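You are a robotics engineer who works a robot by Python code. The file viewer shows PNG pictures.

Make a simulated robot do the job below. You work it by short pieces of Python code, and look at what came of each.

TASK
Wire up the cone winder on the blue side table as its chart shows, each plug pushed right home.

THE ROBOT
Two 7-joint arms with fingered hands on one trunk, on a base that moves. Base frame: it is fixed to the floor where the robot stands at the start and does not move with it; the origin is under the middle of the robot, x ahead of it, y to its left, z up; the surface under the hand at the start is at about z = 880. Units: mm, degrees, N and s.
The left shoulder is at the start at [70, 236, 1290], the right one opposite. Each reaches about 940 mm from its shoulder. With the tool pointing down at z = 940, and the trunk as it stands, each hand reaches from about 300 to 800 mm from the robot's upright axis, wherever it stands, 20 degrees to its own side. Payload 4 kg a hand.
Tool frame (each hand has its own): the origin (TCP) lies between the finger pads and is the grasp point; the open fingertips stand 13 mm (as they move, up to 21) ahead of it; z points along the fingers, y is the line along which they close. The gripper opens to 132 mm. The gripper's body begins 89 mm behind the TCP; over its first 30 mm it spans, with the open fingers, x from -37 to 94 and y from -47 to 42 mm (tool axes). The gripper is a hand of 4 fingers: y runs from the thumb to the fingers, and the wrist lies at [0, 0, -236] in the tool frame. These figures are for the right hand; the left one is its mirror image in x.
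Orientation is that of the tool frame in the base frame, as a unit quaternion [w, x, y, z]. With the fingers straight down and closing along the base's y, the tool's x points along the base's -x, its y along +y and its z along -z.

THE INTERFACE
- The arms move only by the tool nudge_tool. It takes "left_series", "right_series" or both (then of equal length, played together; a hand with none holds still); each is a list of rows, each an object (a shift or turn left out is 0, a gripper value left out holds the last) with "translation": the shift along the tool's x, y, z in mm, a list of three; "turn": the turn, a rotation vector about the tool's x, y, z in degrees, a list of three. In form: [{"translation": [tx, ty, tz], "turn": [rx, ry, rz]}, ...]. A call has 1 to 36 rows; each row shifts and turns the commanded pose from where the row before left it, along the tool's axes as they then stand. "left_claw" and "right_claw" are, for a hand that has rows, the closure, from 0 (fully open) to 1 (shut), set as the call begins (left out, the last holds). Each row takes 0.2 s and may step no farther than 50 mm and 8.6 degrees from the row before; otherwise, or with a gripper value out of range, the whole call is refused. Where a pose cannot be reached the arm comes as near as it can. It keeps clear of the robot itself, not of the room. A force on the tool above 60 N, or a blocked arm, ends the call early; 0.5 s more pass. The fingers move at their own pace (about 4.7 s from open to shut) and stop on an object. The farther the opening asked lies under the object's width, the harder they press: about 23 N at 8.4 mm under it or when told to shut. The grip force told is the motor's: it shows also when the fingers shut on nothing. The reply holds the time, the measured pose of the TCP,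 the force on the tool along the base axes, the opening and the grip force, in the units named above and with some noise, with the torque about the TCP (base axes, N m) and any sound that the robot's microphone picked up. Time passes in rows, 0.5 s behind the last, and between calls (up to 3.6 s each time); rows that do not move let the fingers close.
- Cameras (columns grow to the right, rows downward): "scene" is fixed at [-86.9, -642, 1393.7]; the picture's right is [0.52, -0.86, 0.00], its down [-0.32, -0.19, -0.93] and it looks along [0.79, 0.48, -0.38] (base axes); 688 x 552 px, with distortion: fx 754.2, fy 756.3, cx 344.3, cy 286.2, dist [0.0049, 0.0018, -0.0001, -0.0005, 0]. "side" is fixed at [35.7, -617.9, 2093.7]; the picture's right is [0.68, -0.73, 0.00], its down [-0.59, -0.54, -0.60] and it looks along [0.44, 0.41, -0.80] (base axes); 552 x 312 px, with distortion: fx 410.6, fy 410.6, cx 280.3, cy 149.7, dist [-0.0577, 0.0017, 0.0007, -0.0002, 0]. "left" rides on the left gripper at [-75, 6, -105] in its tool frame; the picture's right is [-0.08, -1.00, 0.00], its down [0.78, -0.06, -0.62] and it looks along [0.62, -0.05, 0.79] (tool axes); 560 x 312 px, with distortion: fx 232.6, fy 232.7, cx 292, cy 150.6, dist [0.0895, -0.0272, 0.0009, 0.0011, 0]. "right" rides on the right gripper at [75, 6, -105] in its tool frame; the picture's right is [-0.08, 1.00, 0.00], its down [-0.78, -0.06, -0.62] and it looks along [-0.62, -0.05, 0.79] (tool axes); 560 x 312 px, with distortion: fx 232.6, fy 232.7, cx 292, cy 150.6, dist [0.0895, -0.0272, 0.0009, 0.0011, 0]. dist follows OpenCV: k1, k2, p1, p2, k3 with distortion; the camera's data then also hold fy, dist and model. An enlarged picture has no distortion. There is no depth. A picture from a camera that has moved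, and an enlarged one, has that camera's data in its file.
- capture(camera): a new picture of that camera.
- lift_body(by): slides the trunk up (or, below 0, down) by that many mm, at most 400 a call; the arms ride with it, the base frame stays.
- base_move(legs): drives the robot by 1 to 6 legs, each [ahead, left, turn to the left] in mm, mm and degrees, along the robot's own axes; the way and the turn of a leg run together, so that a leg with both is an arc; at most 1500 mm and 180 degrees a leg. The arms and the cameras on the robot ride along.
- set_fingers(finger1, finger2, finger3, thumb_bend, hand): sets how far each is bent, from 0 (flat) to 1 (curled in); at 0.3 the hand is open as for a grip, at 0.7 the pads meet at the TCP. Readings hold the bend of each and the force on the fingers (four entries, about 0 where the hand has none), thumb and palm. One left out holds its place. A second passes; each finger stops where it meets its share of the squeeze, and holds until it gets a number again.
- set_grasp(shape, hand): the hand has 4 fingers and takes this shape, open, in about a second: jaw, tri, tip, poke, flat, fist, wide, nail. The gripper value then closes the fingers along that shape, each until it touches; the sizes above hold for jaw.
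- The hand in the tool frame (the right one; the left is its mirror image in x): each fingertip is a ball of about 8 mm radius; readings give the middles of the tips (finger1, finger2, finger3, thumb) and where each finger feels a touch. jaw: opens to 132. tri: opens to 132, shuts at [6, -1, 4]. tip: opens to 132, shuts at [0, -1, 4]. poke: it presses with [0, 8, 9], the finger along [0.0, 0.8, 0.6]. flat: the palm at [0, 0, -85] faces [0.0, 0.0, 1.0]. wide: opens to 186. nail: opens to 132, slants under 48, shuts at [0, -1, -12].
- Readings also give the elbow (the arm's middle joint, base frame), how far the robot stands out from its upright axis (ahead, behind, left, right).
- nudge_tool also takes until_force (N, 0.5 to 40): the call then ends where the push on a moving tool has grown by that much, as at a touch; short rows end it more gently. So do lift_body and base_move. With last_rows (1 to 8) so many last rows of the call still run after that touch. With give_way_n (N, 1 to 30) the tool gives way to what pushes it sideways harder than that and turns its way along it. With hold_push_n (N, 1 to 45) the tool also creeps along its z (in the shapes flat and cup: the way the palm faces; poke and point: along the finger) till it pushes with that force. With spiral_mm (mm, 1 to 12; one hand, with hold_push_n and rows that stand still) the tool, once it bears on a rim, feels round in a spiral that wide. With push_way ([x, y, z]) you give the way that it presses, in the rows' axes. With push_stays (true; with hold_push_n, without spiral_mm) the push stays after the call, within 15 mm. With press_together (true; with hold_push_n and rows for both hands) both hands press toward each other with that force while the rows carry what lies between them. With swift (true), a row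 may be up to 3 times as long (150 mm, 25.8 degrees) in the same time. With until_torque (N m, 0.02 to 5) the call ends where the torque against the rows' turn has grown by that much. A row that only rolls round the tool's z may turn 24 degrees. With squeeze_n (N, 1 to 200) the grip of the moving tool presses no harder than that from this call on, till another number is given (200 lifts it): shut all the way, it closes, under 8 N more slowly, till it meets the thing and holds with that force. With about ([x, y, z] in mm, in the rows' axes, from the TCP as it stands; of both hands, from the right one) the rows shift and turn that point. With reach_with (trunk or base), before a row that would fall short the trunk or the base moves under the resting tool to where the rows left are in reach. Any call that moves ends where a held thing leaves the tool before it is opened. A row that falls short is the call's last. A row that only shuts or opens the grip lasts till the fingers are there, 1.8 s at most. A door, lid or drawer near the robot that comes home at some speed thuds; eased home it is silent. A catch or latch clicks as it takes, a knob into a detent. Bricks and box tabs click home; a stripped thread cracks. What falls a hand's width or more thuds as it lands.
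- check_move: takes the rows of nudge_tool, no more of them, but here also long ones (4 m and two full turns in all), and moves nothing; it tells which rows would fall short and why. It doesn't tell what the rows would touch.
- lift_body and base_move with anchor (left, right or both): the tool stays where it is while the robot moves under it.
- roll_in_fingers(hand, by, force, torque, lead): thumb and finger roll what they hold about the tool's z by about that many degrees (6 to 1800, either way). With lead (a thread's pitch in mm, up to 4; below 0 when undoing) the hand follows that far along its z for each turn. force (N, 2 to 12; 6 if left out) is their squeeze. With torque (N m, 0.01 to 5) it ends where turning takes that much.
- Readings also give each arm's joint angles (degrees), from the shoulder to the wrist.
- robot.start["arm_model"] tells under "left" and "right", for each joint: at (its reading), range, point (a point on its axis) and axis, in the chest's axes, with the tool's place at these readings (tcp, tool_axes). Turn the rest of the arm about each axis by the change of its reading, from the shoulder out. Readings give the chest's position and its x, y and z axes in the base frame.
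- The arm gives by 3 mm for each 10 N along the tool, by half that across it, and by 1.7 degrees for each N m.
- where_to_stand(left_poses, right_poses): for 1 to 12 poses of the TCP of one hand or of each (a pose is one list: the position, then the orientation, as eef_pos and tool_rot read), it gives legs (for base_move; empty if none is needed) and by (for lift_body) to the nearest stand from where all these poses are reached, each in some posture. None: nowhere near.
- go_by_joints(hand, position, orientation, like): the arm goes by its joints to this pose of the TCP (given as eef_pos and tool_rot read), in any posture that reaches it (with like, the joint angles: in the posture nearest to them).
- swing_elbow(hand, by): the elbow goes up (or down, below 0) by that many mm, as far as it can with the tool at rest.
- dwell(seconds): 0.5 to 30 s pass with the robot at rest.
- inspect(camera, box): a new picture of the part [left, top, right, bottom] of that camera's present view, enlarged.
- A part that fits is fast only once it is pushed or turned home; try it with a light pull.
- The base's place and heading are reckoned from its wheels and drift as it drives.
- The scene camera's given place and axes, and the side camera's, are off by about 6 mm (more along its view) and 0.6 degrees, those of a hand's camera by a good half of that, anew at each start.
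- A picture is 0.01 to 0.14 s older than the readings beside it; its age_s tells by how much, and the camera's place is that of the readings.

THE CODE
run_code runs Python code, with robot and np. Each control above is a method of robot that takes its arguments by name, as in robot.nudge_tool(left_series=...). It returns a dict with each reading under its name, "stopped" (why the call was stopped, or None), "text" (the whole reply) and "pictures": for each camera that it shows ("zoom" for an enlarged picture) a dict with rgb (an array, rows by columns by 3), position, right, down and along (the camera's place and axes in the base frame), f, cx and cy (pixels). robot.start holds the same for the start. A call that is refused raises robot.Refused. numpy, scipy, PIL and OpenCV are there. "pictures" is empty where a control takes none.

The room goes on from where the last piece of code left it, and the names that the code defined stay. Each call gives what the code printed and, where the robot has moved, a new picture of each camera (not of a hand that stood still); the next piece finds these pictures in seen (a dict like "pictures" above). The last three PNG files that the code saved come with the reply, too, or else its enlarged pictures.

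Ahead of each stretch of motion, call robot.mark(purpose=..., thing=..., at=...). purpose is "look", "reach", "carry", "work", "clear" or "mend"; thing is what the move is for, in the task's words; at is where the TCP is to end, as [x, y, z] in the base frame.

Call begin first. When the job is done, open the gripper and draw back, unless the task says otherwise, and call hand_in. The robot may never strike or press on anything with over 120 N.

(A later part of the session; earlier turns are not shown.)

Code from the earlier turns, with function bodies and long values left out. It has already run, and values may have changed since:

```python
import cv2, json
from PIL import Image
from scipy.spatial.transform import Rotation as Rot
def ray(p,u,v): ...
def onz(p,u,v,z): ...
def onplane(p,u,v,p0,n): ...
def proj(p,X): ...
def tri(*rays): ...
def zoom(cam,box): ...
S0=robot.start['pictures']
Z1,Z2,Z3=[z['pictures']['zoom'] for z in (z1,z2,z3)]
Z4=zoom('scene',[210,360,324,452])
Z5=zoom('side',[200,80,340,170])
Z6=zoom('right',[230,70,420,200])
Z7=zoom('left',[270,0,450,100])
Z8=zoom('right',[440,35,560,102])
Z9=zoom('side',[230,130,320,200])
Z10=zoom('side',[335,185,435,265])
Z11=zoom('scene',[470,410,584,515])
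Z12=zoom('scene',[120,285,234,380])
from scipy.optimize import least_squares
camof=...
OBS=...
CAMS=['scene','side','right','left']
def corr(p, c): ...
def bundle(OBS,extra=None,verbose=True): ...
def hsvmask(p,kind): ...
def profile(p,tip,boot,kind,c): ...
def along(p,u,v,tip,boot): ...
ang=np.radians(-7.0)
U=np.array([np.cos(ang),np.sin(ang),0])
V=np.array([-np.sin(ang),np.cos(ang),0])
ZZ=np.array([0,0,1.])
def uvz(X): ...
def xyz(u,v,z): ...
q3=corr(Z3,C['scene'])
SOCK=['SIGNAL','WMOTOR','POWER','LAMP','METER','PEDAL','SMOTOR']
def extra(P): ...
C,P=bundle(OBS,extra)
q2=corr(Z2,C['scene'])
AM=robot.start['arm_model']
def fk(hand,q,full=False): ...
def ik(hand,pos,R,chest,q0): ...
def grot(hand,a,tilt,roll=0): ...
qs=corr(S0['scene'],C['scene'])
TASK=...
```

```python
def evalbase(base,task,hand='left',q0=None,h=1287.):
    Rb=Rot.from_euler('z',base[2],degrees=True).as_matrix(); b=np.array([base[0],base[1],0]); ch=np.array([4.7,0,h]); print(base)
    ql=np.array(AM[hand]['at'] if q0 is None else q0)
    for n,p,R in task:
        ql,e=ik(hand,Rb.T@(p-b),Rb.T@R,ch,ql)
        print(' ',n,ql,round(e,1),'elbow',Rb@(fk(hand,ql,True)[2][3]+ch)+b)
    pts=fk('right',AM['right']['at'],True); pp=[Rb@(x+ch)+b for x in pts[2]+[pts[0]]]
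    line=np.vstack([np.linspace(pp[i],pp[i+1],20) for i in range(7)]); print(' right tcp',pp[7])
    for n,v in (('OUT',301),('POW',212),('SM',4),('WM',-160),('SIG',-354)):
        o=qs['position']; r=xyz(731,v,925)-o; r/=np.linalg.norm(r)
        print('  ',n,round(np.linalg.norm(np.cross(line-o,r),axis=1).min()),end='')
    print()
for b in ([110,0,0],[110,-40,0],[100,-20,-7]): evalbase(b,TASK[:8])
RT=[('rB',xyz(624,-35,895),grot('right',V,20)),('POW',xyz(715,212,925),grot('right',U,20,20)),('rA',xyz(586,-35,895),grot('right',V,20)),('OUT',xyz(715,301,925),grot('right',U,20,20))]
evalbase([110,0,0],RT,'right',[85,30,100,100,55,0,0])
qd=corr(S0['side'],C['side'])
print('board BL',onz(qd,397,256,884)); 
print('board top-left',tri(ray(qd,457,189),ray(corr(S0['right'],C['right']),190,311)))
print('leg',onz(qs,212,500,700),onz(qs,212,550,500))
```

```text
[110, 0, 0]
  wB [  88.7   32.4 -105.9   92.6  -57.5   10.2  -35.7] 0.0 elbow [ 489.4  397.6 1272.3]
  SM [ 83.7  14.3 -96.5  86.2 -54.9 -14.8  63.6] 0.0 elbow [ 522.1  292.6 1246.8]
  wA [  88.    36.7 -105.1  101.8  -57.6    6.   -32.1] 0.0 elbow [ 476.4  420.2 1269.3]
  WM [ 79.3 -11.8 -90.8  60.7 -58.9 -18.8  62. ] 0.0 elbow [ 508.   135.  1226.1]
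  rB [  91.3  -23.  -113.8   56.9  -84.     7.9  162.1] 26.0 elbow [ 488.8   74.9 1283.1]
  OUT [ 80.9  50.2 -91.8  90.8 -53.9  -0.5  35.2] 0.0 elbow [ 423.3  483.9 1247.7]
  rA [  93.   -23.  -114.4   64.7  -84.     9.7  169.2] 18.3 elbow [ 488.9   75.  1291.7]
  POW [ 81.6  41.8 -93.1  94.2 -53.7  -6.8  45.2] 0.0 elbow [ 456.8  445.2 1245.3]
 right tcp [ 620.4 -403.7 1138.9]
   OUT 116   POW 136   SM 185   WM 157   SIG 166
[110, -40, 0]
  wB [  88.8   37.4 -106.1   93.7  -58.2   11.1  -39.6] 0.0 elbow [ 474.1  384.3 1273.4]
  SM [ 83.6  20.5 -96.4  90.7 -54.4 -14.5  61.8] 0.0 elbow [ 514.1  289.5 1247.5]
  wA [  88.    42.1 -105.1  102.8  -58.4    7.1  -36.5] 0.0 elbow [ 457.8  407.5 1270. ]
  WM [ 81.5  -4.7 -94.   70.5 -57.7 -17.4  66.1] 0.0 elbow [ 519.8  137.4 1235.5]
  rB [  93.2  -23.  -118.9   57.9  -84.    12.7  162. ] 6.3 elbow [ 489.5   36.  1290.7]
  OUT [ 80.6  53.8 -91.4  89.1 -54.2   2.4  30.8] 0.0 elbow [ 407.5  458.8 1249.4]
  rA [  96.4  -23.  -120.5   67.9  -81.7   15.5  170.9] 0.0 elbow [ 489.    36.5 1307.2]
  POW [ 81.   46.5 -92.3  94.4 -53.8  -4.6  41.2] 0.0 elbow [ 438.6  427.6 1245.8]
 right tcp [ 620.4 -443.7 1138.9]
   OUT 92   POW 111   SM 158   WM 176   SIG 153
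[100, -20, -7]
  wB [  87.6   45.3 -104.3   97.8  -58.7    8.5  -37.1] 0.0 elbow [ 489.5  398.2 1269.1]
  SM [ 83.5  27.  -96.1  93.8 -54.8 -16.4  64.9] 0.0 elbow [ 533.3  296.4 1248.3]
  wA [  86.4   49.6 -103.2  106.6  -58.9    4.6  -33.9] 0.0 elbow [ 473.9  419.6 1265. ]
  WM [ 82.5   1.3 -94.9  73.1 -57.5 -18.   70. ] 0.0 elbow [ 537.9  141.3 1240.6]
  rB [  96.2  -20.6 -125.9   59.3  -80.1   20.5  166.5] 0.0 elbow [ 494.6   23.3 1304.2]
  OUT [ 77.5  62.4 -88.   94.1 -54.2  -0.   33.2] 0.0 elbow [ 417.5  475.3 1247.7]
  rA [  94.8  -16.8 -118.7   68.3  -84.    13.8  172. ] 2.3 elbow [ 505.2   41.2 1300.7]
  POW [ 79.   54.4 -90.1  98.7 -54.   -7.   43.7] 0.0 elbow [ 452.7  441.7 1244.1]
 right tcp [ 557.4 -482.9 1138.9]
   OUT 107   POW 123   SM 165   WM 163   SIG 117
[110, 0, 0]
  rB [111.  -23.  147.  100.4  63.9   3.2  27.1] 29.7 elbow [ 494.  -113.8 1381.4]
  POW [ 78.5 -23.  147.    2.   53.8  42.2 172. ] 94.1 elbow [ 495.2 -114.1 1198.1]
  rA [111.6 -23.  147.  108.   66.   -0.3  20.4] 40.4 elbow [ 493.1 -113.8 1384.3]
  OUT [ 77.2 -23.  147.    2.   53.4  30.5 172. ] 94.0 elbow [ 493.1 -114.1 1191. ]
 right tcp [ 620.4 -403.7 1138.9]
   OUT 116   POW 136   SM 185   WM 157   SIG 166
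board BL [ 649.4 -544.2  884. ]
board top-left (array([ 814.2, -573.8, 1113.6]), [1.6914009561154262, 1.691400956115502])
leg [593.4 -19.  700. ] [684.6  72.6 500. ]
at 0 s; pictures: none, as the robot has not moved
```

```python
rng=np.random.default_rng(0)
lo,hi=np.array(AM['right']['range']).T
for n,p,R in RT:
    sols=[]
    for k in range(25):
        q,e=ik('right',p-np.array([110,0,0]),R,np.array([4.7,0,1287]),rng.uniform(lo,hi))
        if e<2 and not any(np.abs(q-s).max()<12 for s in sols): sols.append(q)
    print(n); [print('  ',s) for s in sols]
for b in ([110,100,20],[110,60,30],[120,200,10]): evalbase(b,RT,'right')
```

```text
rB
   [  85.7   42.8 -102.3  105.6  -57.5    0.4  -21.8]
POW
   [ 83.3   4.2 -95.8  75.7 -58.2 -20.   76.7]
   [ 33.9 -15.2 -20.6  77.  -52.9 -84.   -0.2]
rA
   [  84.6   45.2 -101.9  113.3  -57.7   -3.6  -17.8]
OUT
   [ 77.2 -11.8 -85.   52.5 -60.8 -25.3  64.6]
[110, 100, 20]
  rB [-30.8 104.    0.5 120.2 -40.    6.  -29.8] 0.0 elbow [ 436.9 -388.5 1345.1]
  POW [-66.  144.2  38.5 111.  -32.  -15.8  97.6] 0.0 elbow [ 580.7 -176.8 1385.9]
  rA [ -0.2  95.  -24.9 126.5 -49.4   0.  -31.3] 0.0 elbow [ 401.3 -412.4 1305.7]
  OUT [ 85.7  34.3 -98.8  97.4 -58.6 -24.5  88.2] 0.0 elbow [ 599.1 -152.1 1261.2]
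 right tcp [ 727.7 -104.8 1138.9]
   OUT 189   POW 201   SM 189   WM 257   SIG 401
[110, 60, 30]
  rB [ 19.7 103.  -51.8 126.3 -39.4   1.8 -27.8] 0.0 elbow [ 459.4 -405.5 1345.8]
  POW [ 82.   57.9 -95.4 113.6 -59.9 -28.8  89. ] 0.0 elbow [ 607.2 -244.  1256.5]
  rA [ 25.3 105.2 -60.3 132.8 -37.1  -2.5 -26.8] 0.0 elbow [ 446.9 -410.9 1353.1]
  OUT [ 86.2  42.5 -99.6 102.  -60.2 -26.8  94.5] 0.0 elbow [ 632.7 -153.2 1265.3]
 right tcp [ 753.9  -34.4 1138.9]
   OUT 175   POW 196   SM 217   WM 305   SIG 438
[120, 200, 10]
  rB [-41.5 113.5   5.8 110.8 -33.2  16.9 -37.8] 0.0 elbow [ 399.6 -310.4 1373.8]
  POW [-66.  142.6  38.  110.5 -28.1 -11.9  85.8] 0.0 elbow [ 531.9 -163.7 1383.4]
  rA [-31.8 105.8   0.4 117.3 -40.3  11.5 -40.4] 0.0 elbow [ 362.9 -333.9 1352.7]
  OUT [-66.  147.   40.9 109.6 -25.1 -10.8  89.5] 42.5 elbow [ 540.8 -137.8 1390.4]
 right tcp [ 692.7 -108.9 1138.9]
   OUT 201   POW 178   SM 175   WM 249   SIG 394
at 0 s; pictures: none, as the robot has not moved
```

```python
P['OUT']=onplane(corr(Z2,C['scene']),144.5,218.5,U*731.6,U)
def zoomat(cam,X,k=6,pic=None):
    p=pic if pic is not None else (S0[cam] if cam in('scene','side') else robot.capture(camera=cam)['pictures'][cam])
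    H,W=p['rgb'].shape[:2]; u,v=proj(corr(p,C[cam]),X); w,h=W/k,H/k
    l=np.clip(u-w/2,0,W-w); t=np.clip(v-h/2,0,H-h)
    return zoom(cam,[round(l),round(t),round(l+w),round(t+h)])
def crop(p,uv,r,s=4,marks=()):
    u,v=uv; M=np.array([[s,0,-(u-r)*s],[0,s,-(v-r)*s]],float)
    im=cv2.warpAffine(p['rgb'],M,(2*r*s,2*r*s),flags=cv2.INTER_CUBIC)
    for m in marks: cv2.drawMarker(im,(int(round((m[0]-u+r)*s)),int(round((m[1]-v+r)*s))),(0,255,0),cv2.MARKER_CROSS,9,1)
    return im
def holecentre(p,uv,r=22):
    u,v=[int(round(a)) for a in uv]; g=p['rgb'][v-r:v+r+1,u-r:u+r+1].astype(np.float32)
    s=4; g=cv2.resize(g,None,fx=s,fy=s,interpolation=cv2.INTER_CUBIC); c=g.shape[0]//2
    ref=g[c-3:c+3,c-3:c+3].mean((0,1)); d=np.linalg.norm(g-ref,axis=2)
    best=None
    for th in (60,45,35,25,18,12,8):
        n,lab=cv2.connectedComponents((d<th).astype(np.uint8)); m=lab==lab[c,c]
        if not(m[0].any() or m[-1].any() or m[:,0].any() or m[:,-1].any()):
            yy,xx=np.nonzero(m); return np.array([(xx.mean()+.5)/s-.5+u-r,(yy.mean()+.5)/s-.5+v-r])
    return np.array(uv)
REF={}; rows=[]
for cam in('scene','side'):
    ims=[]
    for n in ['OUT','POWER','METER','SMOTOR','WMOTOR','SIGNAL']:
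        p=zoomat(cam,P[n]); uv=proj(corr(p,C[cam]),P[n]); c=holecentre(p,uv,26)
        REF[cam,n]=(p,c); ims.append(crop(p,uv,26,3,[c])); print(cam,n,c-uv,uvz(onplane(corr(p,C[cam]),*c,U*731.5,U)))
    rows.append(np.hstack(ims))
Image.fromarray(np.vstack(rows)).save('sock.png')
```

```text
scene OUT [-0.7 -0.4] [731.5 302.2 924.7]
scene POWER [0.2 0.2] [731.5 211.9 924.7]
scene METER [ 0.2 -0.4] [731.5 108.4 924.6]
scene SMOTOR [-2.2 -0.7] [731.5   5.1 924.5]
scene WMOTOR [-1.6 -1.8] [ 731.5 -160.2  924.5]
scene SIGNAL [0.2 0.1] [ 731.5 -354.6  924.2]
side OUT [-0.9 -0.8] [731.5 302.9 924.8]
side POWER [-0.8  0.2] [731.5 212.8 924.2]
side METER [-0.5 -0.1] [731.5 109.  924.2]
side SMOTOR [-1.1 -0.4] [731.5   5.3 924. ]
side WMOTOR [0. 0.] [ 731.5 -160.6  923.4]
side SIGNAL [-0.5  0.5] [ 731.5 -354.4  922.8]
at 0 s; pictures: sock.png
```

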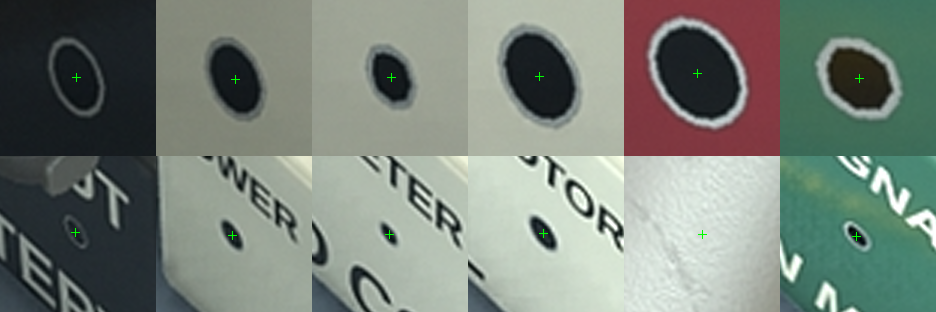

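```python
from scipy.interpolate import CubicSpline, PchipInterpolator
from scipy.spatial.transform import Slerp
ST=dict(robot.start)
def upd(r,show=None):
    ST.update({k:v for k,v in r.items() if k!='pictures'})
    if show: rep(show)
    return r
def Rq(q): return Rot.from_quat([q[1],q[2],q[3],q[0]]).as_matrix()
def qR(R): x,y,z,w=Rot.from_matrix(R).as_quat(); return [float(w),float(x),float(y),float(z)]
def pose(h): return np.array(ST[h+'_eef_pos'],float),Rq(ST[h+'_tool_rot'])
def rep(h):
    print('t',ST['t'],'stopped',ST['stopped'],'uvz',uvz(pose(h)[0]),'F',uvz(np.array(ST[h+'_ft_force'])),'w',ST[h+'_width'],'grip',ST[h+'_finger_force'],'ff',ST[h+'_finger forces'])
    print('  tips',ST[h+'_fingertips'],'q',ST[h+'_joint angles'])
def rows_from(p0,R0,poses):
    rows=[]
    for p,R in poses:
        rows.append({'translation':[float(a) for a in R0.T@(p-p0)],'turn':[float(a) for a in np.degrees(Rot.from_matrix(R0.T@R).as_rotvec())]}); p0,R0=p,R
    return rows
def path(h,wps,step=35,turn=7.5,nmin=3):
    p0,R0=pose(h); Ps=[p0]+[np.array(w[0],float) for w in wps]; Rs=[R0]
    for w in wps: Rs.append(Rs[-1] if w[1] is None else w[1])
    d=[max(np.linalg.norm(Ps[i+1]-Ps[i])/step,np.degrees(Rot.from_matrix(Rs[i].T@Rs[i+1]).magnitude())/turn,1e-3) for i in range(len(wps))]
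    s=np.r_[0,np.cumsum(d)]; f=PchipInterpolator(s,np.array([uvz(p) for p in Ps])); sl=Slerp(s,Rot.from_matrix(Rs))
    n=int(min(36,max(nmin,np.ceil(s[-1]+2))))
    w=np.minimum(np.minimum(np.arange(1,n+1),np.arange(n,0,-1))/3,1); ts=np.minimum(np.cumsum(w)/w.sum()*s[-1],s[-1])
    return rows_from(p0,R0,[(xyz(*f(t)),sl(t).as_matrix()) for t in ts])
ZERO={'translation':[0,0,0],'turn':[0,0,0]}
def nudge(h,rows,claw=None,show=True,**kw):
    a={h+'_series':rows}; a.update(kw)
    if claw is not None: a[h+'_claw']=float(claw)
    return upd(robot.nudge_tool(**a),h if show else None)
def go(h,wps,claw=None,step=35,turn=7.5,nmin=3,**kw): return nudge(h,path(h,wps,step,turn,nmin),claw,**kw)
def mark(purpose,thing,at): robot.mark(purpose=purpose,thing=thing,at=[float(a) for a in at])
aB=P['wB_tip']-P['wB_boot']; aB[2]=0; aB/=np.linalg.norm(aB); gB=P['wB_boot']+aB*20
mark('reach','white lead plug',gB)
r=upd(robot.base_move(legs=[[110,0,0]])); print(r['text'])
r=upd(robot.set_grasp(shape='tip',hand='left')); print(r['text'])
```

```text
t: 1.9
left_eef_pos: [695.0, 89.3, 1233.7]
left_tool_rot: [-0.001, 0.0, 1.0, 0.001]
left_ft_force: [0.7, 0.2, -0.2]
left_moment: [-0.01, -0.01, 0.01]
left_width: 131.4
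left_finger_force: 0.1
left_shape: jaw
left_bend: [0.3, 0.3, 0.3, 0.3]
left_finger forces: [0.0, 0.0, 0.0, 0.0, 0.1, 0.0]
left_fingertips: [[-23.1, 74.2, 4.7], [-0.2, 74.6, 4.6], [23.1, 73.8, 4.3], [0.5, -76.2, 4.1]]
left_joint angles: [140.7, 4.6, -134.0, 76.1, -68.3, 57.4, -117.8]
left_elbow: [416.9, 242.6, 1546.5]
right_eef_pos: [624.6, -405.8, 1136.3]
right_tool_rot: [-0.001, -0.001, 1.0, 0.001]
right_ft_force: [-0.4, 0.0, -0.7]
right_moment: [0.0, 0.0, 0.0]
right_width: 131.8
right_finger_force: 0.0
right_shape: jaw
right_bend: [0.3, 0.3, 0.3, 0.3]
right_finger forces: [0.0, 0.1, 0.0, 0.0, 0.1, 0.0]
right_fingertips: [[23.4, 75.1, 5.0], [0.0, 74.6, 4.7], [-23.4, 73.5, 6.0], [0.8, -74.1, 3.5]]
right_joint angles: [-29.7, 136.0, 25.5, 99.4, -69.2, 35.8, 38.5]
right_elbow: [333.3, -466.0, 1503.0]
trunk travel left (down, up): [-769.0, 171.0]
robot x, y, heading: [109.5, 0.5, 0.0]
stands out: [686.0, 288.0, 318.0, 552.0]
chest position: [115.1, -1.9, 1290.0]
chest axes: [[1.0, 0.0009, -0.0042], [-0.0009, 1.0, 0.0013], [0.0042, -0.0013, 1.0]]
t: 2.8
left_eef_pos: [694.7, 87.8, 1236.8]
left_tool_rot: [-0.001, 0.0, 1.0, 0.001]
left_ft_force: [0.5, -0.4, 0.2]
left_moment: [0.01, 0.02, 0.0]
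left_width: 131.5
left_finger_force: 0.0
left_shape: tip
left_bend: [0.04, 0.3, 0.04, 0.27]
left_finger forces: [0.1, 0.1, 0.1, 0.0, 0.0, 0.0]
left_fingertips: [[-22.8, 99.1, -9.0], [-0.2, 74.6, 4.6], [22.5, 99.5, -9.4], [0.5, -76.2, 4.1]]
left_joint angles: [140.7, 4.5, -134.1, 76.0, -68.2, 57.5, -117.8]
left_elbow: [416.9, 242.6, 1546.5]
right_eef_pos: [624.1, -406.4, 1136.2]
right_tool_rot: [-0.001, 0.0, 1.0, 0.001]
right_ft_force: [0.4, 0.0, -0.1]
right_moment: [0.0, 0.0, 0.01]
right_width: 131.8
right_finger_force: 0.0
right_shape: jaw
right_bend: [0.3, 0.3, 0.3, 0.3]
right_finger forces: [0.0, 0.0, 0.0, 0.0, 0.0, 0.1]
right_fingertips: [[23.4, 75.1, 5.0], [0.0, 74.6, 4.7], [-23.4, 73.5, 6.0], [0.8, -74.1, 3.5]]
right_joint angles: [-29.8, 136.0, 25.5, 99.3, -69.1, 35.9, 38.5]
right_elbow: [333.3, -466.0, 1503.0]
trunk travel left (down, up): [-769.0, 171.0]
robot x, y, heading: [109.3, 0.5, -0.1]
stands out: [685.0, 288.0, 318.0, 552.0]
chest position: [114.0, -2.8, 1289.3]
chest axes: [[1.0, 0.0008, -0.0033], [-0.0008, 1.0, 0.0013], [0.0033, -0.0013, 1.0]]
at 3 s; pictures: scene, right, left, side
```

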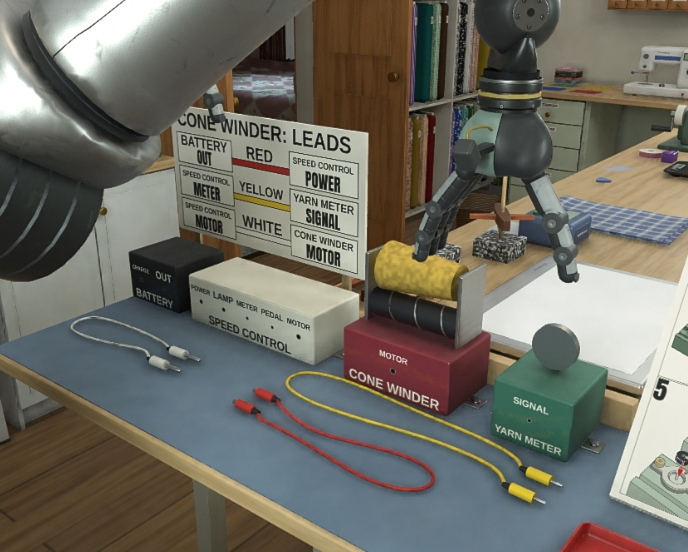

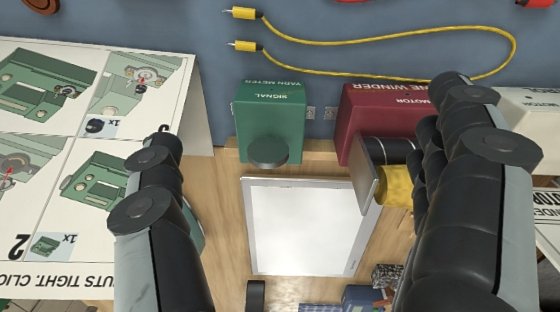

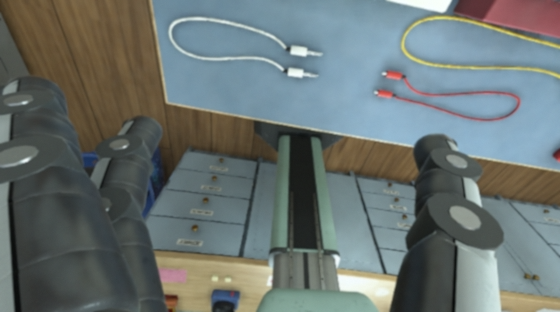

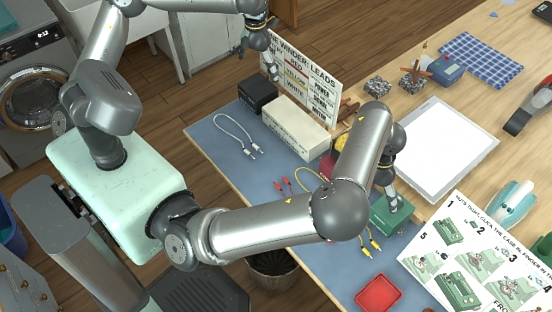

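```python
L1=zoom('left',[260,35,354,88]); L2=zoom('left',[345,58,439,111]); R1=zoom('right',[205,0,345,110]); R2=zoom('right',[340,65,434,118])
RB=grot('left',aB,20)
hov=gB+ZZ*48
rows=path('left',[(hov+ZZ*45,RB),(hov,RB)])
print(len(rows),robot.check_move(left_series=rows)['text'][:600])
```

```text
16 every row is in reach
left fingertips at the last pose, as now bent (base frame): [[548.0, 112.0, 938.0], [573.0, 84.0, 932.0], [546.0, 69.0, 953.0], [723.0, 77.0, 934.0]]
at 3 s; pictures: scene, side, 033_zoom.png, 034_zoom.png, 035_zoom.png
```

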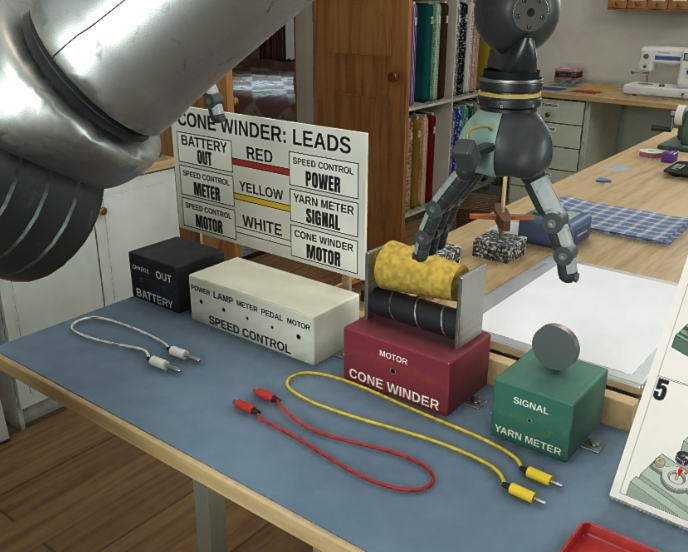

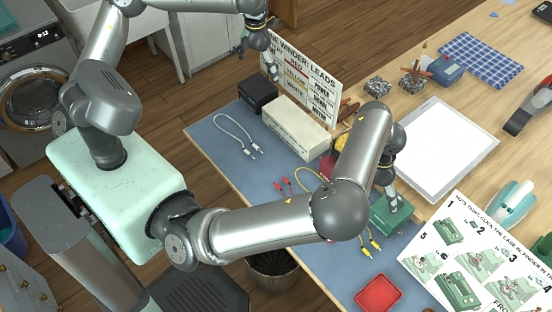

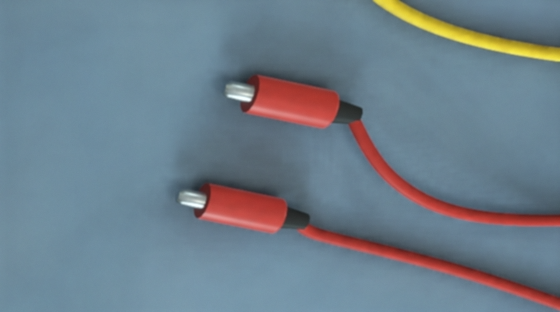

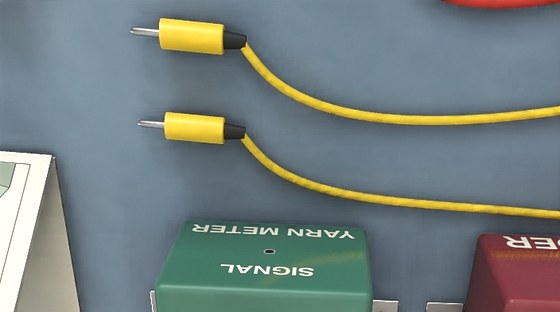

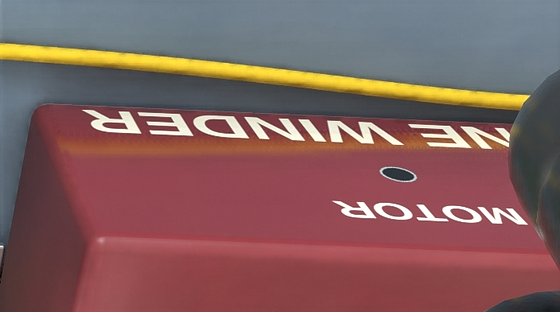

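```python
mark('reach','white lead plug',hov)
r=nudge('left',rows,claw=0.80); print(r['text']); print(r['pictures'].keys())
H1=zoomat('left',gB,3); H2=zoomat('scene',gB+ZZ*20,5); H3=zoomat('side',gB+ZZ*20,6)
for p,c in((H1,'left'),(H2,'scene'),(H3,'side')):
    q=corr(p,C[c]); p0,R0=pose('left')
    print(c,[proj(q,P[n]) for n in('wB_tip','wB_boot','wA_tip','wA_boot')],[proj(q,p0+R0@np.array(t)) for t in ST['left_fingertips']])
```

```text
t 7.1 stopped None uvz [632.5 161.4 937.1] F [-0.3  0.5  0.3] w 27.1 grip 0.0 ff [0.1, 0.1, 0.1, 0.0, 0.0, 0.0]
  tips [[-23.3, 102.5, -12.1], [0.6, 21.2, 5.1], [23.2, 101.2, -12.1], [-0.2, -22.9, 2.7]] q [99.2, 34.0, -113.4, 99.4, -52.6, 13.3, -25.4]
t: 7.1
left_eef_pos: [647.5, 83.1, 937.1]
left_tool_rot: [-0.124, -0.68, 0.713, -0.122]
left_ft_force: [-0.2, 0.5, 0.3]
left_moment: [0.01, 0.02, 0.0]
left_width: 27.1
left_finger_force: 0.0
left_shape: tip
left_bend: [0.01, 0.62, 0.01, 0.62]
left_finger forces: [0.1, 0.1, 0.1, 0.0, 0.0, 0.0]
left_fingertips: [[-23.3, 102.5, -12.1], [0.6, 21.2, 5.1], [23.2, 101.2, -12.1], [-0.2, -22.9, 2.7]]
left_joint angles: [99.2, 34.0, -113.4, 99.4, -52.6, 13.3, -25.4]
left_elbow: [482.4, 407.1, 1323.6]
right_eef_pos: [624.4, -406.0, 1136.2]
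right_tool_rot: [-0.001, 0.0, 1.0, 0.001]
right_ft_force: [-0.5, -0.8, -0.3]
right_moment: [-0.02, 0.03, 0.0]
right_width: 131.8
right_finger_force: 0.1
right_shape: jaw
right_bend: [0.3, 0.3, 0.3, 0.3]
right_finger forces: [0.0, 0.1, 0.1, 0.0, 0.0, 0.1]
right_fingertips: [[23.4, 75.1, 5.0], [0.0, 74.6, 4.7], [-23.4, 73.5, 6.0], [0.8, -74.1, 3.5]]
right_joint angles: [-29.8, 136.0, 25.5, 99.3, -69.1, 35.9, 38.4]
right_elbow: [335.4, -468.6, 1500.6]
left joints allow a turn about the tool's z of: [160.0, -210.0]
trunk travel left (down, up): [-769.0, 171.0]
robot x, y, heading: [109.3, 0.5, -0.1]
stands out: [604.0, 288.0, 484.0, 552.0]
chest position: [113.6, -2.0, 1289.3]
chest axes: [[1.0, 0.0008, -0.0037], [-0.0008, 1.0, 0.0007], [0.0037, -0.0007, 1.0]]
dict_keys([])
left [array([263.8, 281.5]), array([290.2,  74. ]), array([119.6, 272.4]), array([87.9, 57.5])] [array([-436.7,  186.6]), array([162.3, 299.2]), array([-292.9,  427. ]), array([401.7, 319. ])]
scene [array([461.7, 375.6]), array([301.3, 317.8]), array([364.5, 427. ]), array([203.2, 366.6])] [array([ -9.8, 285.8]), array([282. , 232.1]), array([ 95.9, 271.3]), array([386.3, 172.5])]
side [array([325.6, 223.2]), array([253.2, 161.3]), array([277.4, 259.2]), array([205.3, 196. ])] [array([107. , 196.5]), array([243.7, 155.8]), array([154.6, 222.1]), array([296.3, 112.2])]
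at 7 s; pictures: scene, left, side, 040_zoom.png, 041_zoom.png, 042_zoom.png
```

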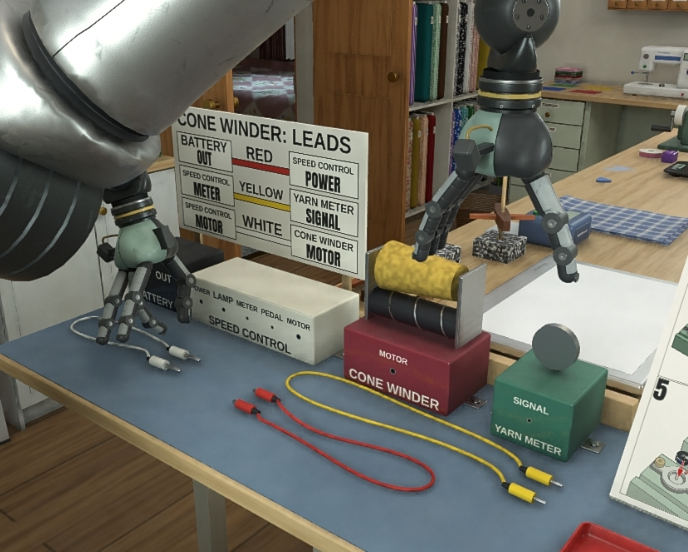

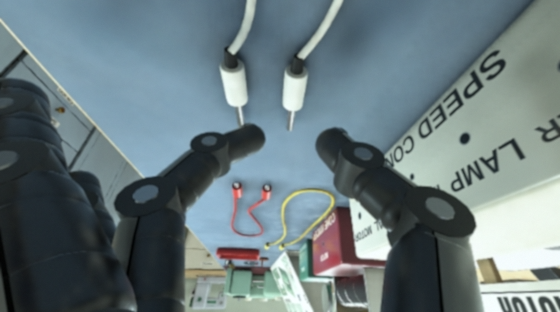

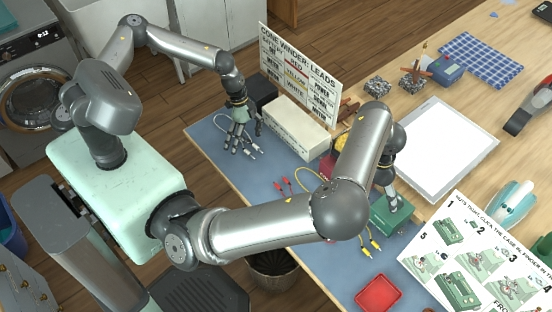

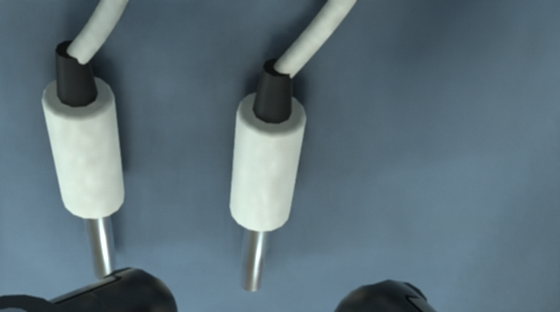

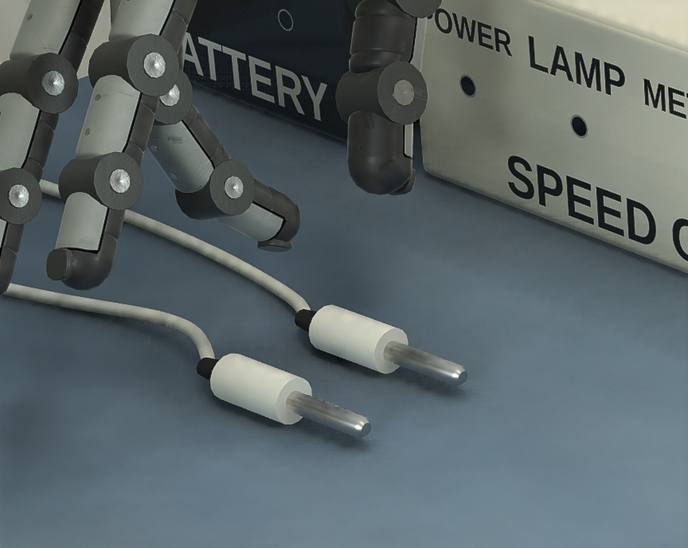

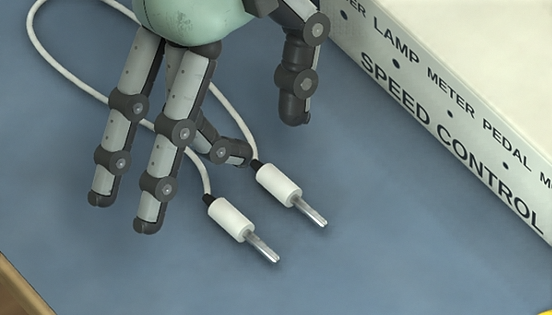

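```python
H4=zoom('left',[400,100,540,178])
H5=zoom('left',[215,170,309,222])
Image.fromarray(L1['rgb']).save('a.png');Image.fromarray(H4['rgb']).save('b.png');Image.fromarray(H5['rgb']).save('c.png')
for i in range(5):
    r=robot.capture(camera='left'); print(r['pictures']['left']['position'],np.round(r['pictures']['left']['along'],4).tolist(),r.get('left_eef_pos'),r.get('t'))
print(H1['position'],H4['position'],H5['position'], r.keys())
```

```text
[ 644.5  188.6 1011. ] [0.007, -0.8478, -0.5303] None None
[ 644.5  188.6 1011. ] [0.007, -0.8478, -0.5303] None None
[ 644.5  188.6 1011. ] [0.007, -0.8478, -0.5303] None None
[ 644.5  188.6 1011. ] [0.007, -0.8478, -0.5303] None None
[ 644.5  188.6 1011. ] [0.007, -0.8478, -0.5303] None None
[ 644.5  188.6 1011. ] [ 644.5  188.6 1011. ] [ 644.5  188.6 1011. ] dict_keys(['stopped', 'text', 'taken', 'pictures'])
at 7 s; pictures: a.png, b.png, c.png
```

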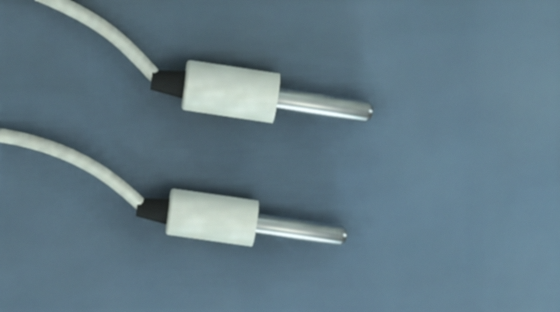

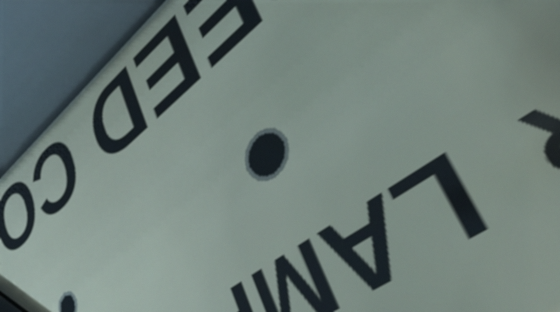

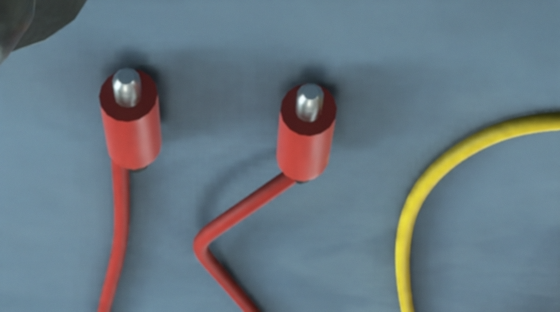

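```python
def proj(p,X):
    X=np.array(X,float); d=X-np.array(p['position'])
    z=d@p['along']; x=(d@p['right'])/z; y=(d@p['down'])/z
    if 'dist' in p:
        k1,k2,p1,p2,k3=p['dist']; r2=x*x+y*y; k=1+k1*r2+k2*r2*r2
        x,y=x*k+2*p1*x*y+p2*(r2+2*x*x), y*k+p1*(r2+2*y*y)+2*p2*x*y
    return np.stack([x*p['f']+p['cx'],y*p.get('fy',p['f'])+p['cy']],-1)
_zoom0=robot.inspect
def zoom(cam,box):
    p=robot.inspect(camera=cam,box=[int(b) for b in box])['pictures']['zoom']; p['cam']=cam; p['grp']=(cam,ST['t']) if cam in('left','right') else None; return p
for p in (Z1,Z2,Z3,Z4,Z5,Z6,Z7,Z8,Z9,Z10,Z11,Z12): p['cam']=camof[id(p)]; p['grp']=(p['cam'],0) if p['cam'] in('left','right') else None
for p,c,t in((L1,'left',2.8),(L2,'left',2.8),(R1,'right',2.8),(R2,'right',2.8),(H1,'left',7.1),(H4,'left',7.1),(H5,'left',7.1)): p['cam']=c;p['grp']=(c,t)
H2['cam']='scene';H3['cam']='side';H2['grp']=H3['grp']=None
for (c,n),(p,uv) in REF.items(): p['cam']=c;p['grp']=None
for n in ['OUT','POWER','METER','SMOTOR','WMOTOR','SIGNAL']:
    OBS[n]=[o for o in OBS.get(n,[]) if o[0]['cam'] not in('scene','side')]+[(REF[c,n][0],*REF[c,n][1]) for c in('scene','side') if (c,n)!=('side','WMOTOR')]
OBS['wB_tip']+=[(L1,373,112),(H1,251,287)]; OBS['wB_boot']+=[(L1,152,81),(H1,276,70)]
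OBS['wA_tip']+=[(L1,347,236)]; OBS['wA_boot']+=[(L1,138,208),(H1,70,52)]
OBS['rB_tip']+=[(L2,226,90),(H5,310,91)]; OBS['rA_tip']+=[(L2,181,198),(H5,126,75)]
OBS['rB_boot']+=[(L2,360,114)]; OBS['rA_boot']+=[(L2,307,222)]
OBS['yA_tip']+=[(R1,131,31)]; OBS['yB_tip']+=[(R1,138,124)]; OBS['yA_boot']+=[(R1,246,42)]; OBS['yB_boot']+=[(R1,245,132)]
OBS['SIGNAL']+=[(R1,269.5,251.5)]; OBS['WMOTOR']+=[(R2,*holecentre(R2,(398,174),26))]
OBS['METER']+=[(H4,*holecentre(H4,(267,154),34))]
KNOWN=[]
p0,R0=pose('left'); ft=[p0+R0@np.array(t) for t in ST['left_fingertips']]
KNOWN+=[(H2,272,217,ft[1]),(H2,377,166,ft[3]),(H3,238,151,ft[1]),(H3,293,111,ft[3])]
SOCK=['SIGNAL','WMOTOR','POWER','LAMP','METER','PEDAL','SMOTOR','OUT']
def bundle2(verbose=True):
    names=list(OBS); grps=sorted({p['grp'] for n in names for p,u,v in OBS[n] if p['grp']})
    X0=[P[n] if n in P else tri(*[ray(p,u,v) for p,u,v in OBS[n]])[0] for n in names]
    ng=len(grps); o=27+6*ng
    x0=np.concatenate([np.zeros(o),np.ravel(X0)])
    def res(x,dbg=False):
        r=[]; Cc={c:x[6*i:6*i+6] for i,c in enumerate(CAMS)}; D=x[24:27]; G={g:x[27+6*i:33+6*i] for i,g in enumerate(grps)}
        for c in CAMS: r+=list(Cc[c]/((1 if c in('scene','side') else .55)*np.array([3.5,3.5,5,.35,.35,.35])))
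        r+=list(D/[2,2,.2]); RD=Rot.from_euler('z',D[2],degrees=True).as_matrix()
        for g in grps: r+=list(G[g]/[.6,.6,.6,.1,.1,.1])
        Pp={n:x[o+3*i:o+3+3*i] for i,n in enumerate(names)}; cache={}
        def cam(p):
            if id(p) not in cache: cache[id(p)]=corr(p,Cc[p['cam']]+(G[p['grp']] if p['grp'] else 0))
            return cache[id(p)]
        for n in names:
            for p,u,v in OBS[n]:
                q=cam(p); X=Pp[n]
                if p['grp'] and p['grp'][1]==0: X=RD@X+[D[0],D[1],0]
                e=(proj(q,X)-[u,v])*((X-q['position'])@q['along'])/p['f']
                if dbg and np.abs(e).max()>.9: print('  big',n,p['cam'],p['grp'],e)
                r+=list(e/.4)
        for p,u,v,X in KNOWN:
            q=cam(p); e=(proj(q,X)-[u,v])*((X-q['position'])@q['along'])/p['f']; r+=list(e/1.)
            if dbg: print('  known',p['cam'],e)
        r+=extra(Pp)
        return (Cc,Pp,D,G) if dbg else np.array(r)
    s=least_squares(res,x0,loss='soft_l1',f_scale=2); Cc,Pp,D,G=res(s.x,True)
    if verbose:
        print('cost',s.cost,len(s.fun)-len(s.x),'drift',np.round(D,2).tolist())
        for c in CAMS: print(c,np.round(Cc[c],2).tolist())
        for g in grps: print(g,np.round(G[g],2).tolist())
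        for n in names: print(n,uvz(Pp[n]))
    return Cc,Pp,G
C,P,G=bundle2()
```

```text
big wB_tip side None [0.2 1.4]
  big wB_boot side None [-1.1  0.4]
  big METER scene None [-2.  -5.5]
  big METER side None [  0.6 -20.3]
  big METER left ('left', 7.1) [-1.   7.2]
  known scene [0.6 1.9]
  known scene [ 0.6 -1. ]
  known side [1.4 0.8]
  known side [ 0.  -1.3]
cost 305.2476350030318 112 drift [-1.06, -0.67, 0.02]
scene [10.61, -8.95, 1.07, -0.23, -0.02, -0.06]
side [-1.97, 5.74, 3.95, 0.18, 0.08, -0.49]
right [-0.74, -0.26, -0.62, 0.08, -0.36, -0.05]
left [1.6, -2.39, 8.77, 0.12, -0.09, 0.15]
('left', 0) [0.19, -0.34, -0.31, 0.11, 0.08, -0.03]
('left', 2.8) [-0.15, -0.22, 0.3, 0.04, -0.04, -0.03]
('left', 7.1) [0.11, 0.36, 0.24, -0.12, -0.06, 0.11]
('right', 0) [0.18, -0.38, -0.15, 0.07, -0.01, -0.04]
('right', 2.8) [-0.26, 0.35, 0.12, -0.05, -0.06, 0.03]
yA_tip [ 645.  -420.4  888.1]
yB_tip [ 683.9 -422.   888. ]
yA_boot [ 646.9 -368.8  887.9]
yB_boot [ 685.6 -370.5  887.9]
SIGNAL [ 733.1 -356.1  920. ]
WMOTOR [ 733.9 -160.8  919.1]
wA_tip [598.1 106.8 888.6]
wB_tip [636.3 108.8 888.6]
wA_boot [593.5 173.3 888.3]
wB_boot [632.  175.8 888.3]
rA_tip [586.4 -10.4 888. ]
rB_tip [624.2 -10.2 887.9]
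rA_boot [587.1 -57.3 888.2]
rB_boot [625.4 -56.8 888. ]
POWER [734.9 213.7 918.5]
LAMP [735.2 161.9 918.4]
METER [756.4 134.3 910.3]
PEDAL [734.8  57.2 918.6]
SMOTOR [734.7   5.6 918.6]
OUT [735.1 304.7 918.4]
at 7 s; pictures: none, as the robot has not moved
```

```python
o=OBS['METER'].pop(); OBS['LAMP'].append(o); OBS['METER'].append((H4,68,304.5))
C,P,G=bundle2()
```

```text
big wB_tip side None [0.2 1. ]
  big wA_boot side None [-0.9 -0.2]
  big wB_boot side None [-1.2  0. ]
  known scene [0.7 1.9]
  known scene [ 0.5 -0.7]
  known side [1.2 0.7]
  known side [-0.2 -1.5]
cost 46.3581453529405 114 drift [-0.87, -0.88, 0.05]
scene [6.43, -3.57, -2.39, 0.11, 0.21, -0.29]
side [0.3, 1.64, 2.74, 0.01, 0.0, -0.42]
right [-1.33, -0.35, -0.8, 0.04, -0.34, -0.09]
left [2.12, -2.64, 7.72, 0.1, -0.14, 0.05]
('left', 0) [0.16, -0.26, -0.26, 0.08, 0.06, -0.02]
('left', 2.8) [-0.17, -0.17, 0.28, 0.02, -0.06, 0.01]
('left', 7.1) [0.19, 0.21, 0.2, -0.08, -0.04, 0.03]
('right', 0) [0.19, -0.29, -0.14, 0.05, -0.01, -0.02]
('right', 2.8) [-0.32, 0.26, 0.1, -0.04, -0.06, -0.0]
yA_tip [ 645.1 -421.1  887.8]
yB_tip [ 684.1 -422.8  887.8]
yA_boot [ 646.9 -369.5  887.6]
yB_boot [ 685.8 -371.2  887.7]
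SIGNAL [ 732.6 -356.9  921.2]
WMOTOR [ 732.6 -162.4  921.2]
wA_tip [598.3 106.9 888.3]
wB_tip [636.7 109.  888.3]
wA_boot [593.5 173.7 887.8]
wB_boot [632.3 176.2 887.9]
rA_tip [586.6 -10.5 887.6]
rB_tip [624.4 -10.2 887.6]
rA_boot [587.3 -57.4 887.8]
rB_boot [625.7 -56.9 887.6]
POWER [733.2 211.2 921.1]
LAMP [733.7 159.8 920.9]
METER [733.6 107.8 921. ]
PEDAL [733.1  55.1 921.1]
SMOTOR [733.1   3.6 921.1]
OUT [733.4 301.8 921.1]
at 7 s; pictures: none, as the robot has not moved
```

```python
H6=zoom('left',[220,100,360,178]); H7=zoom('scene',[115,275,229,367]); 
p0,R0=pose('left')
for nm,c in(('raw',np.zeros(6)),('fit',C['left'])):
    q=corr(H6,c); print(nm,[(proj(q,p0+R0@np.array(t)),round(8*q['f']/((p0+R0@np.array(t)-q['position'])@q['along']),1)) for t in (ST['left_fingertips'][1],ST['left_fingertips'][3])])
H8=zoom('scene',[85,215,255,351])
```

```text
raw [(array([155.1, 126.8]), np.float64(56.5)), (array([466.8, 152.5]), np.float64(56.7))]
fit [(array([133.3, 143.7]), np.float64(60.0)), (array([464.3, 170.8]), np.float64(60.3))]
at 7 s; pictures: 051_zoom.png, 052_zoom.png, 053_zoom.png
```

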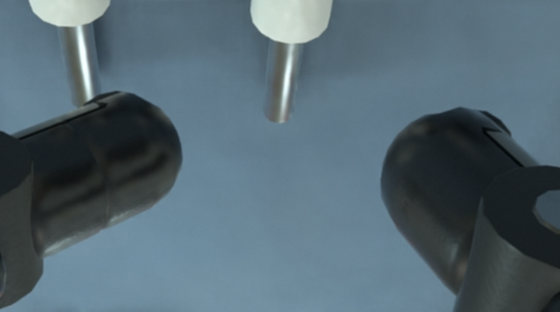

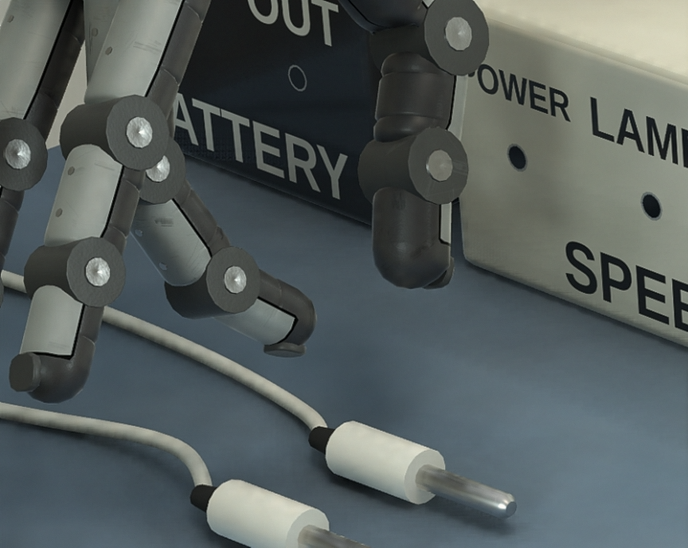

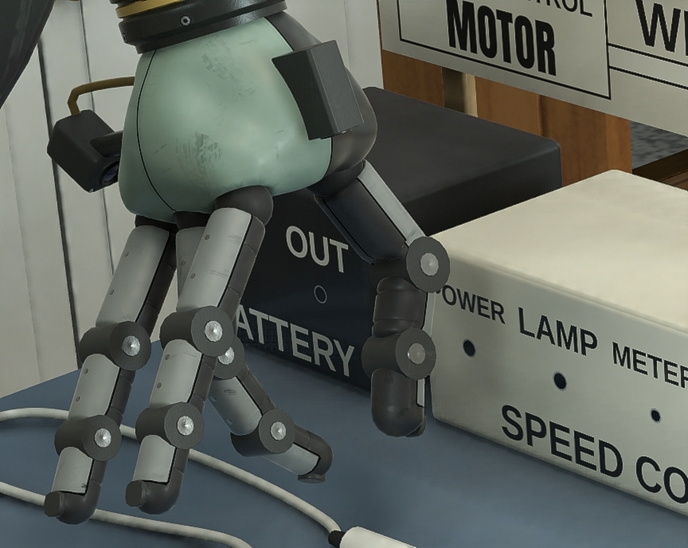

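```python
p0,R0=pose('left'); q=corr(H6,C['left']); o,rr=ray(q,282,165)
gm=p0+R0@np.array([0,-.5,4]); gv=o+rr*((gm-o)@rr); GT={'left':R0.T@(gv-p0)}; print('pinch in tool (as seen)',GT)
aB=P['wB_tip']-P['wB_boot']; aB[2]=0; aB/=np.linalg.norm(aB); gB=P['wB_boot']+aB*20; RB=grot('left',aB,20)
TZ=881.8
def descend(h,g,R,ztouch,claw=None,extra=4):
    tgt=np.array([g[0],g[1],ztouch])-R@GT[h]
    mark('reach',THING,tgt)
    rows=path(h,[(tgt+ZZ*20,R),(tgt+ZZ*5,R)],step=6)
    rows+=[{'translation':[float(a) for a in R.T@(-ZZ*.9)],'turn':[0,0,0]}]*int((5+extra)/.9)
    return nudge(h,rows,claw,until_force=2.5)
THING='white lead plug'
r=descend('left',gB,RB,TZ+10)
p0,R0=pose('left'); print('pinch',uvz(p0+R0@GT['left']),'want',uvz(gB))
zoom('left',[220,100,360,178]); zoom('scene',[125,300,239,392]);
```

```text
pinch in tool (as seen) {'left': array([1.2, 1.3, 3.2])}
t 11.2 stopped stopped in row 17 (left hand): the force on the tool changed by as much as was asked; the commanded pose now lies on the row's line, as far along as the tool got uvz [635.1 158.3 895.4] F [ 0.6 -0.4 -0.5] w 27.0 grip 0.1 ff [0.1, 0.1, 0.1, 0.0, 0.0, 0.0]
  tips [[-23.3, 102.5, -12.1], [0.6, 21.2, 5.1], [23.2, 101.2, -12.1], [-0.2, -22.9, 2.7]] q [94.6, 32.1, -114.7, 95.9, -49.9, 11.1, -28.1]
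pinch [634.  156.  892.8] want [633.6 156.3 887.9]
at 11 s; pictures: scene, left, side, 055_zoom.png, 056_zoom.png
```

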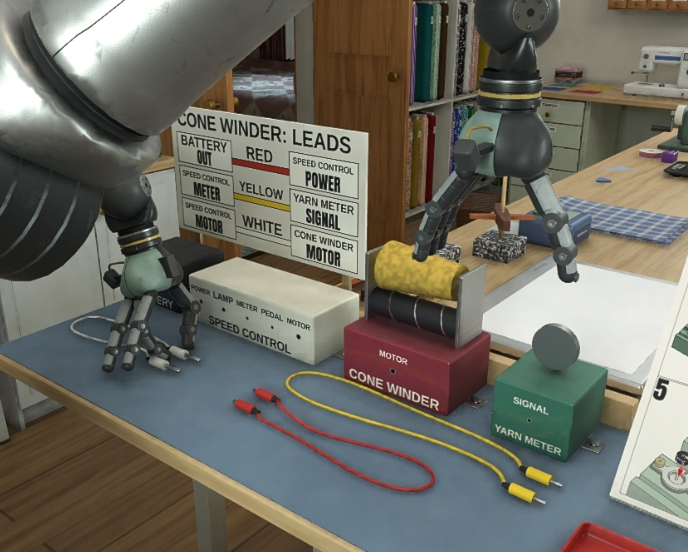

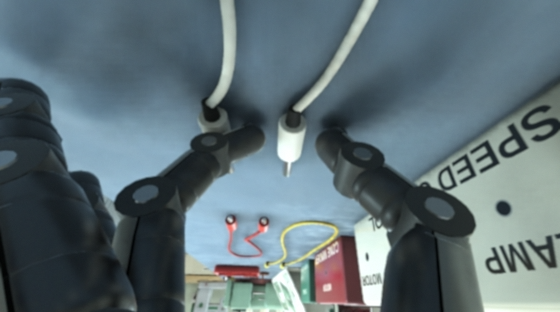

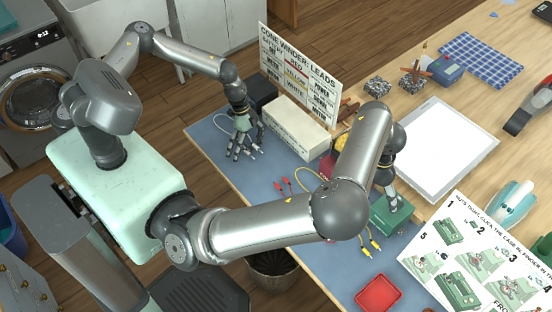

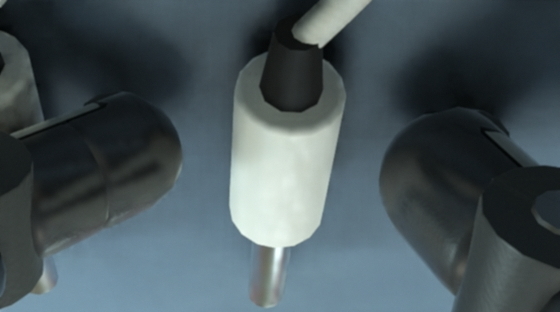

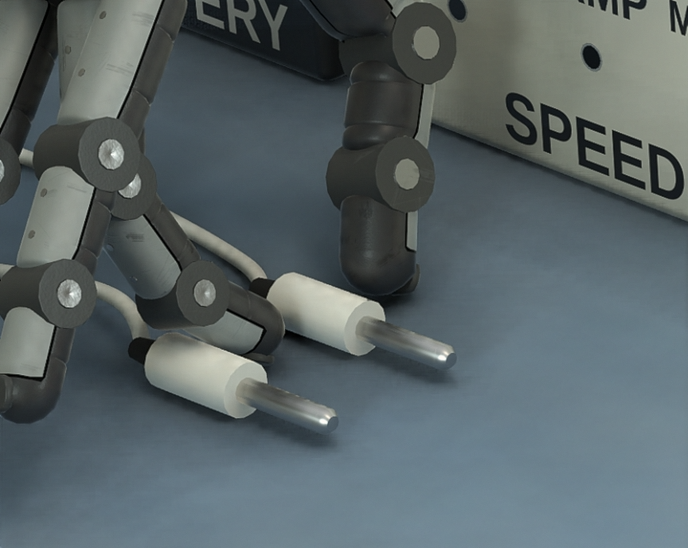

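```python
r=nudge('left',[ZERO]*6,claw=1.0,squeeze_n=20,hold_push_n=2); print(r['text'][:900])
zoom('left',[220,100,360,178]); zoom('scene',[125,300,239,392]);
```

```text
t 13.9 stopped None uvz [635.4 158.1 895.7] F [-0.9  0.2  3. ] w 8.6 grip 4.8 ff [0.1, 8.2, 0.0, 0.0, 7.7, 0.1]
  tips [[-22.9, 88.3, -1.1], [0.2, 11.8, 6.1], [23.1, 87.2, -0.8], [0.8, -13.0, 4.0]] q [94.5, 32.0, -114.6, 95.7, -49.9, 11.3, -28.2]
t: 13.9
left_eef_pos: [649.9, 79.5, 895.7]
left_tool_rot: [-0.126, -0.676, 0.716, -0.119]
left_ft_force: [-0.9, 0.3, 3.0]
left_mean force: [-0.28, 0.21, 2.38]
left_moment: [-0.02, 0.05, 0.0]
left_width: 8.6
left_finger_force: 4.8
left_shape: tip
left_bend: [0.14, 0.68, 0.17, 0.67]
left_finger forces: [0.1, 8.2, 0.0, 0.0, 7.7, 0.1]
left_fingertips: [[-22.9, 88.3, -1.1], [0.2, 11.8, 6.1], [23.1, 87.2, -0.8], [0.8, -13.0, 4.0]]
left_touch: [-, [-0.1, 6.1, 6.6], -, [-0.7, -7.1, 6.2]]
left_joint angles: [94.5, 32.0, -114.6, 95.7, -49.9, 11.3, -28.2]
left_elbow: [486.7, 396.1, 1302.0]
right_eef_pos: [624.2, -405.9, 1136.3]
right_tool_rot: [-0.001, 0.0, 1.0, 0.001]
right_ft_force: [-0.5, 0.1, -0.2]
right_mean force: [-0.04, -0.13, 0.01]
right_moment: [0.03, -0.04, 0.02]
right_width: 131.8
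right_finger_force: 0.1
right_shape: jaw
right_bend: [0.3, 0.3, 0.3, 0.3]
right_finger forces: [0.1, 0.0, 0
at 14 s; pictures: scene, left, side, 059_zoom.png, 060_zoom.png
```

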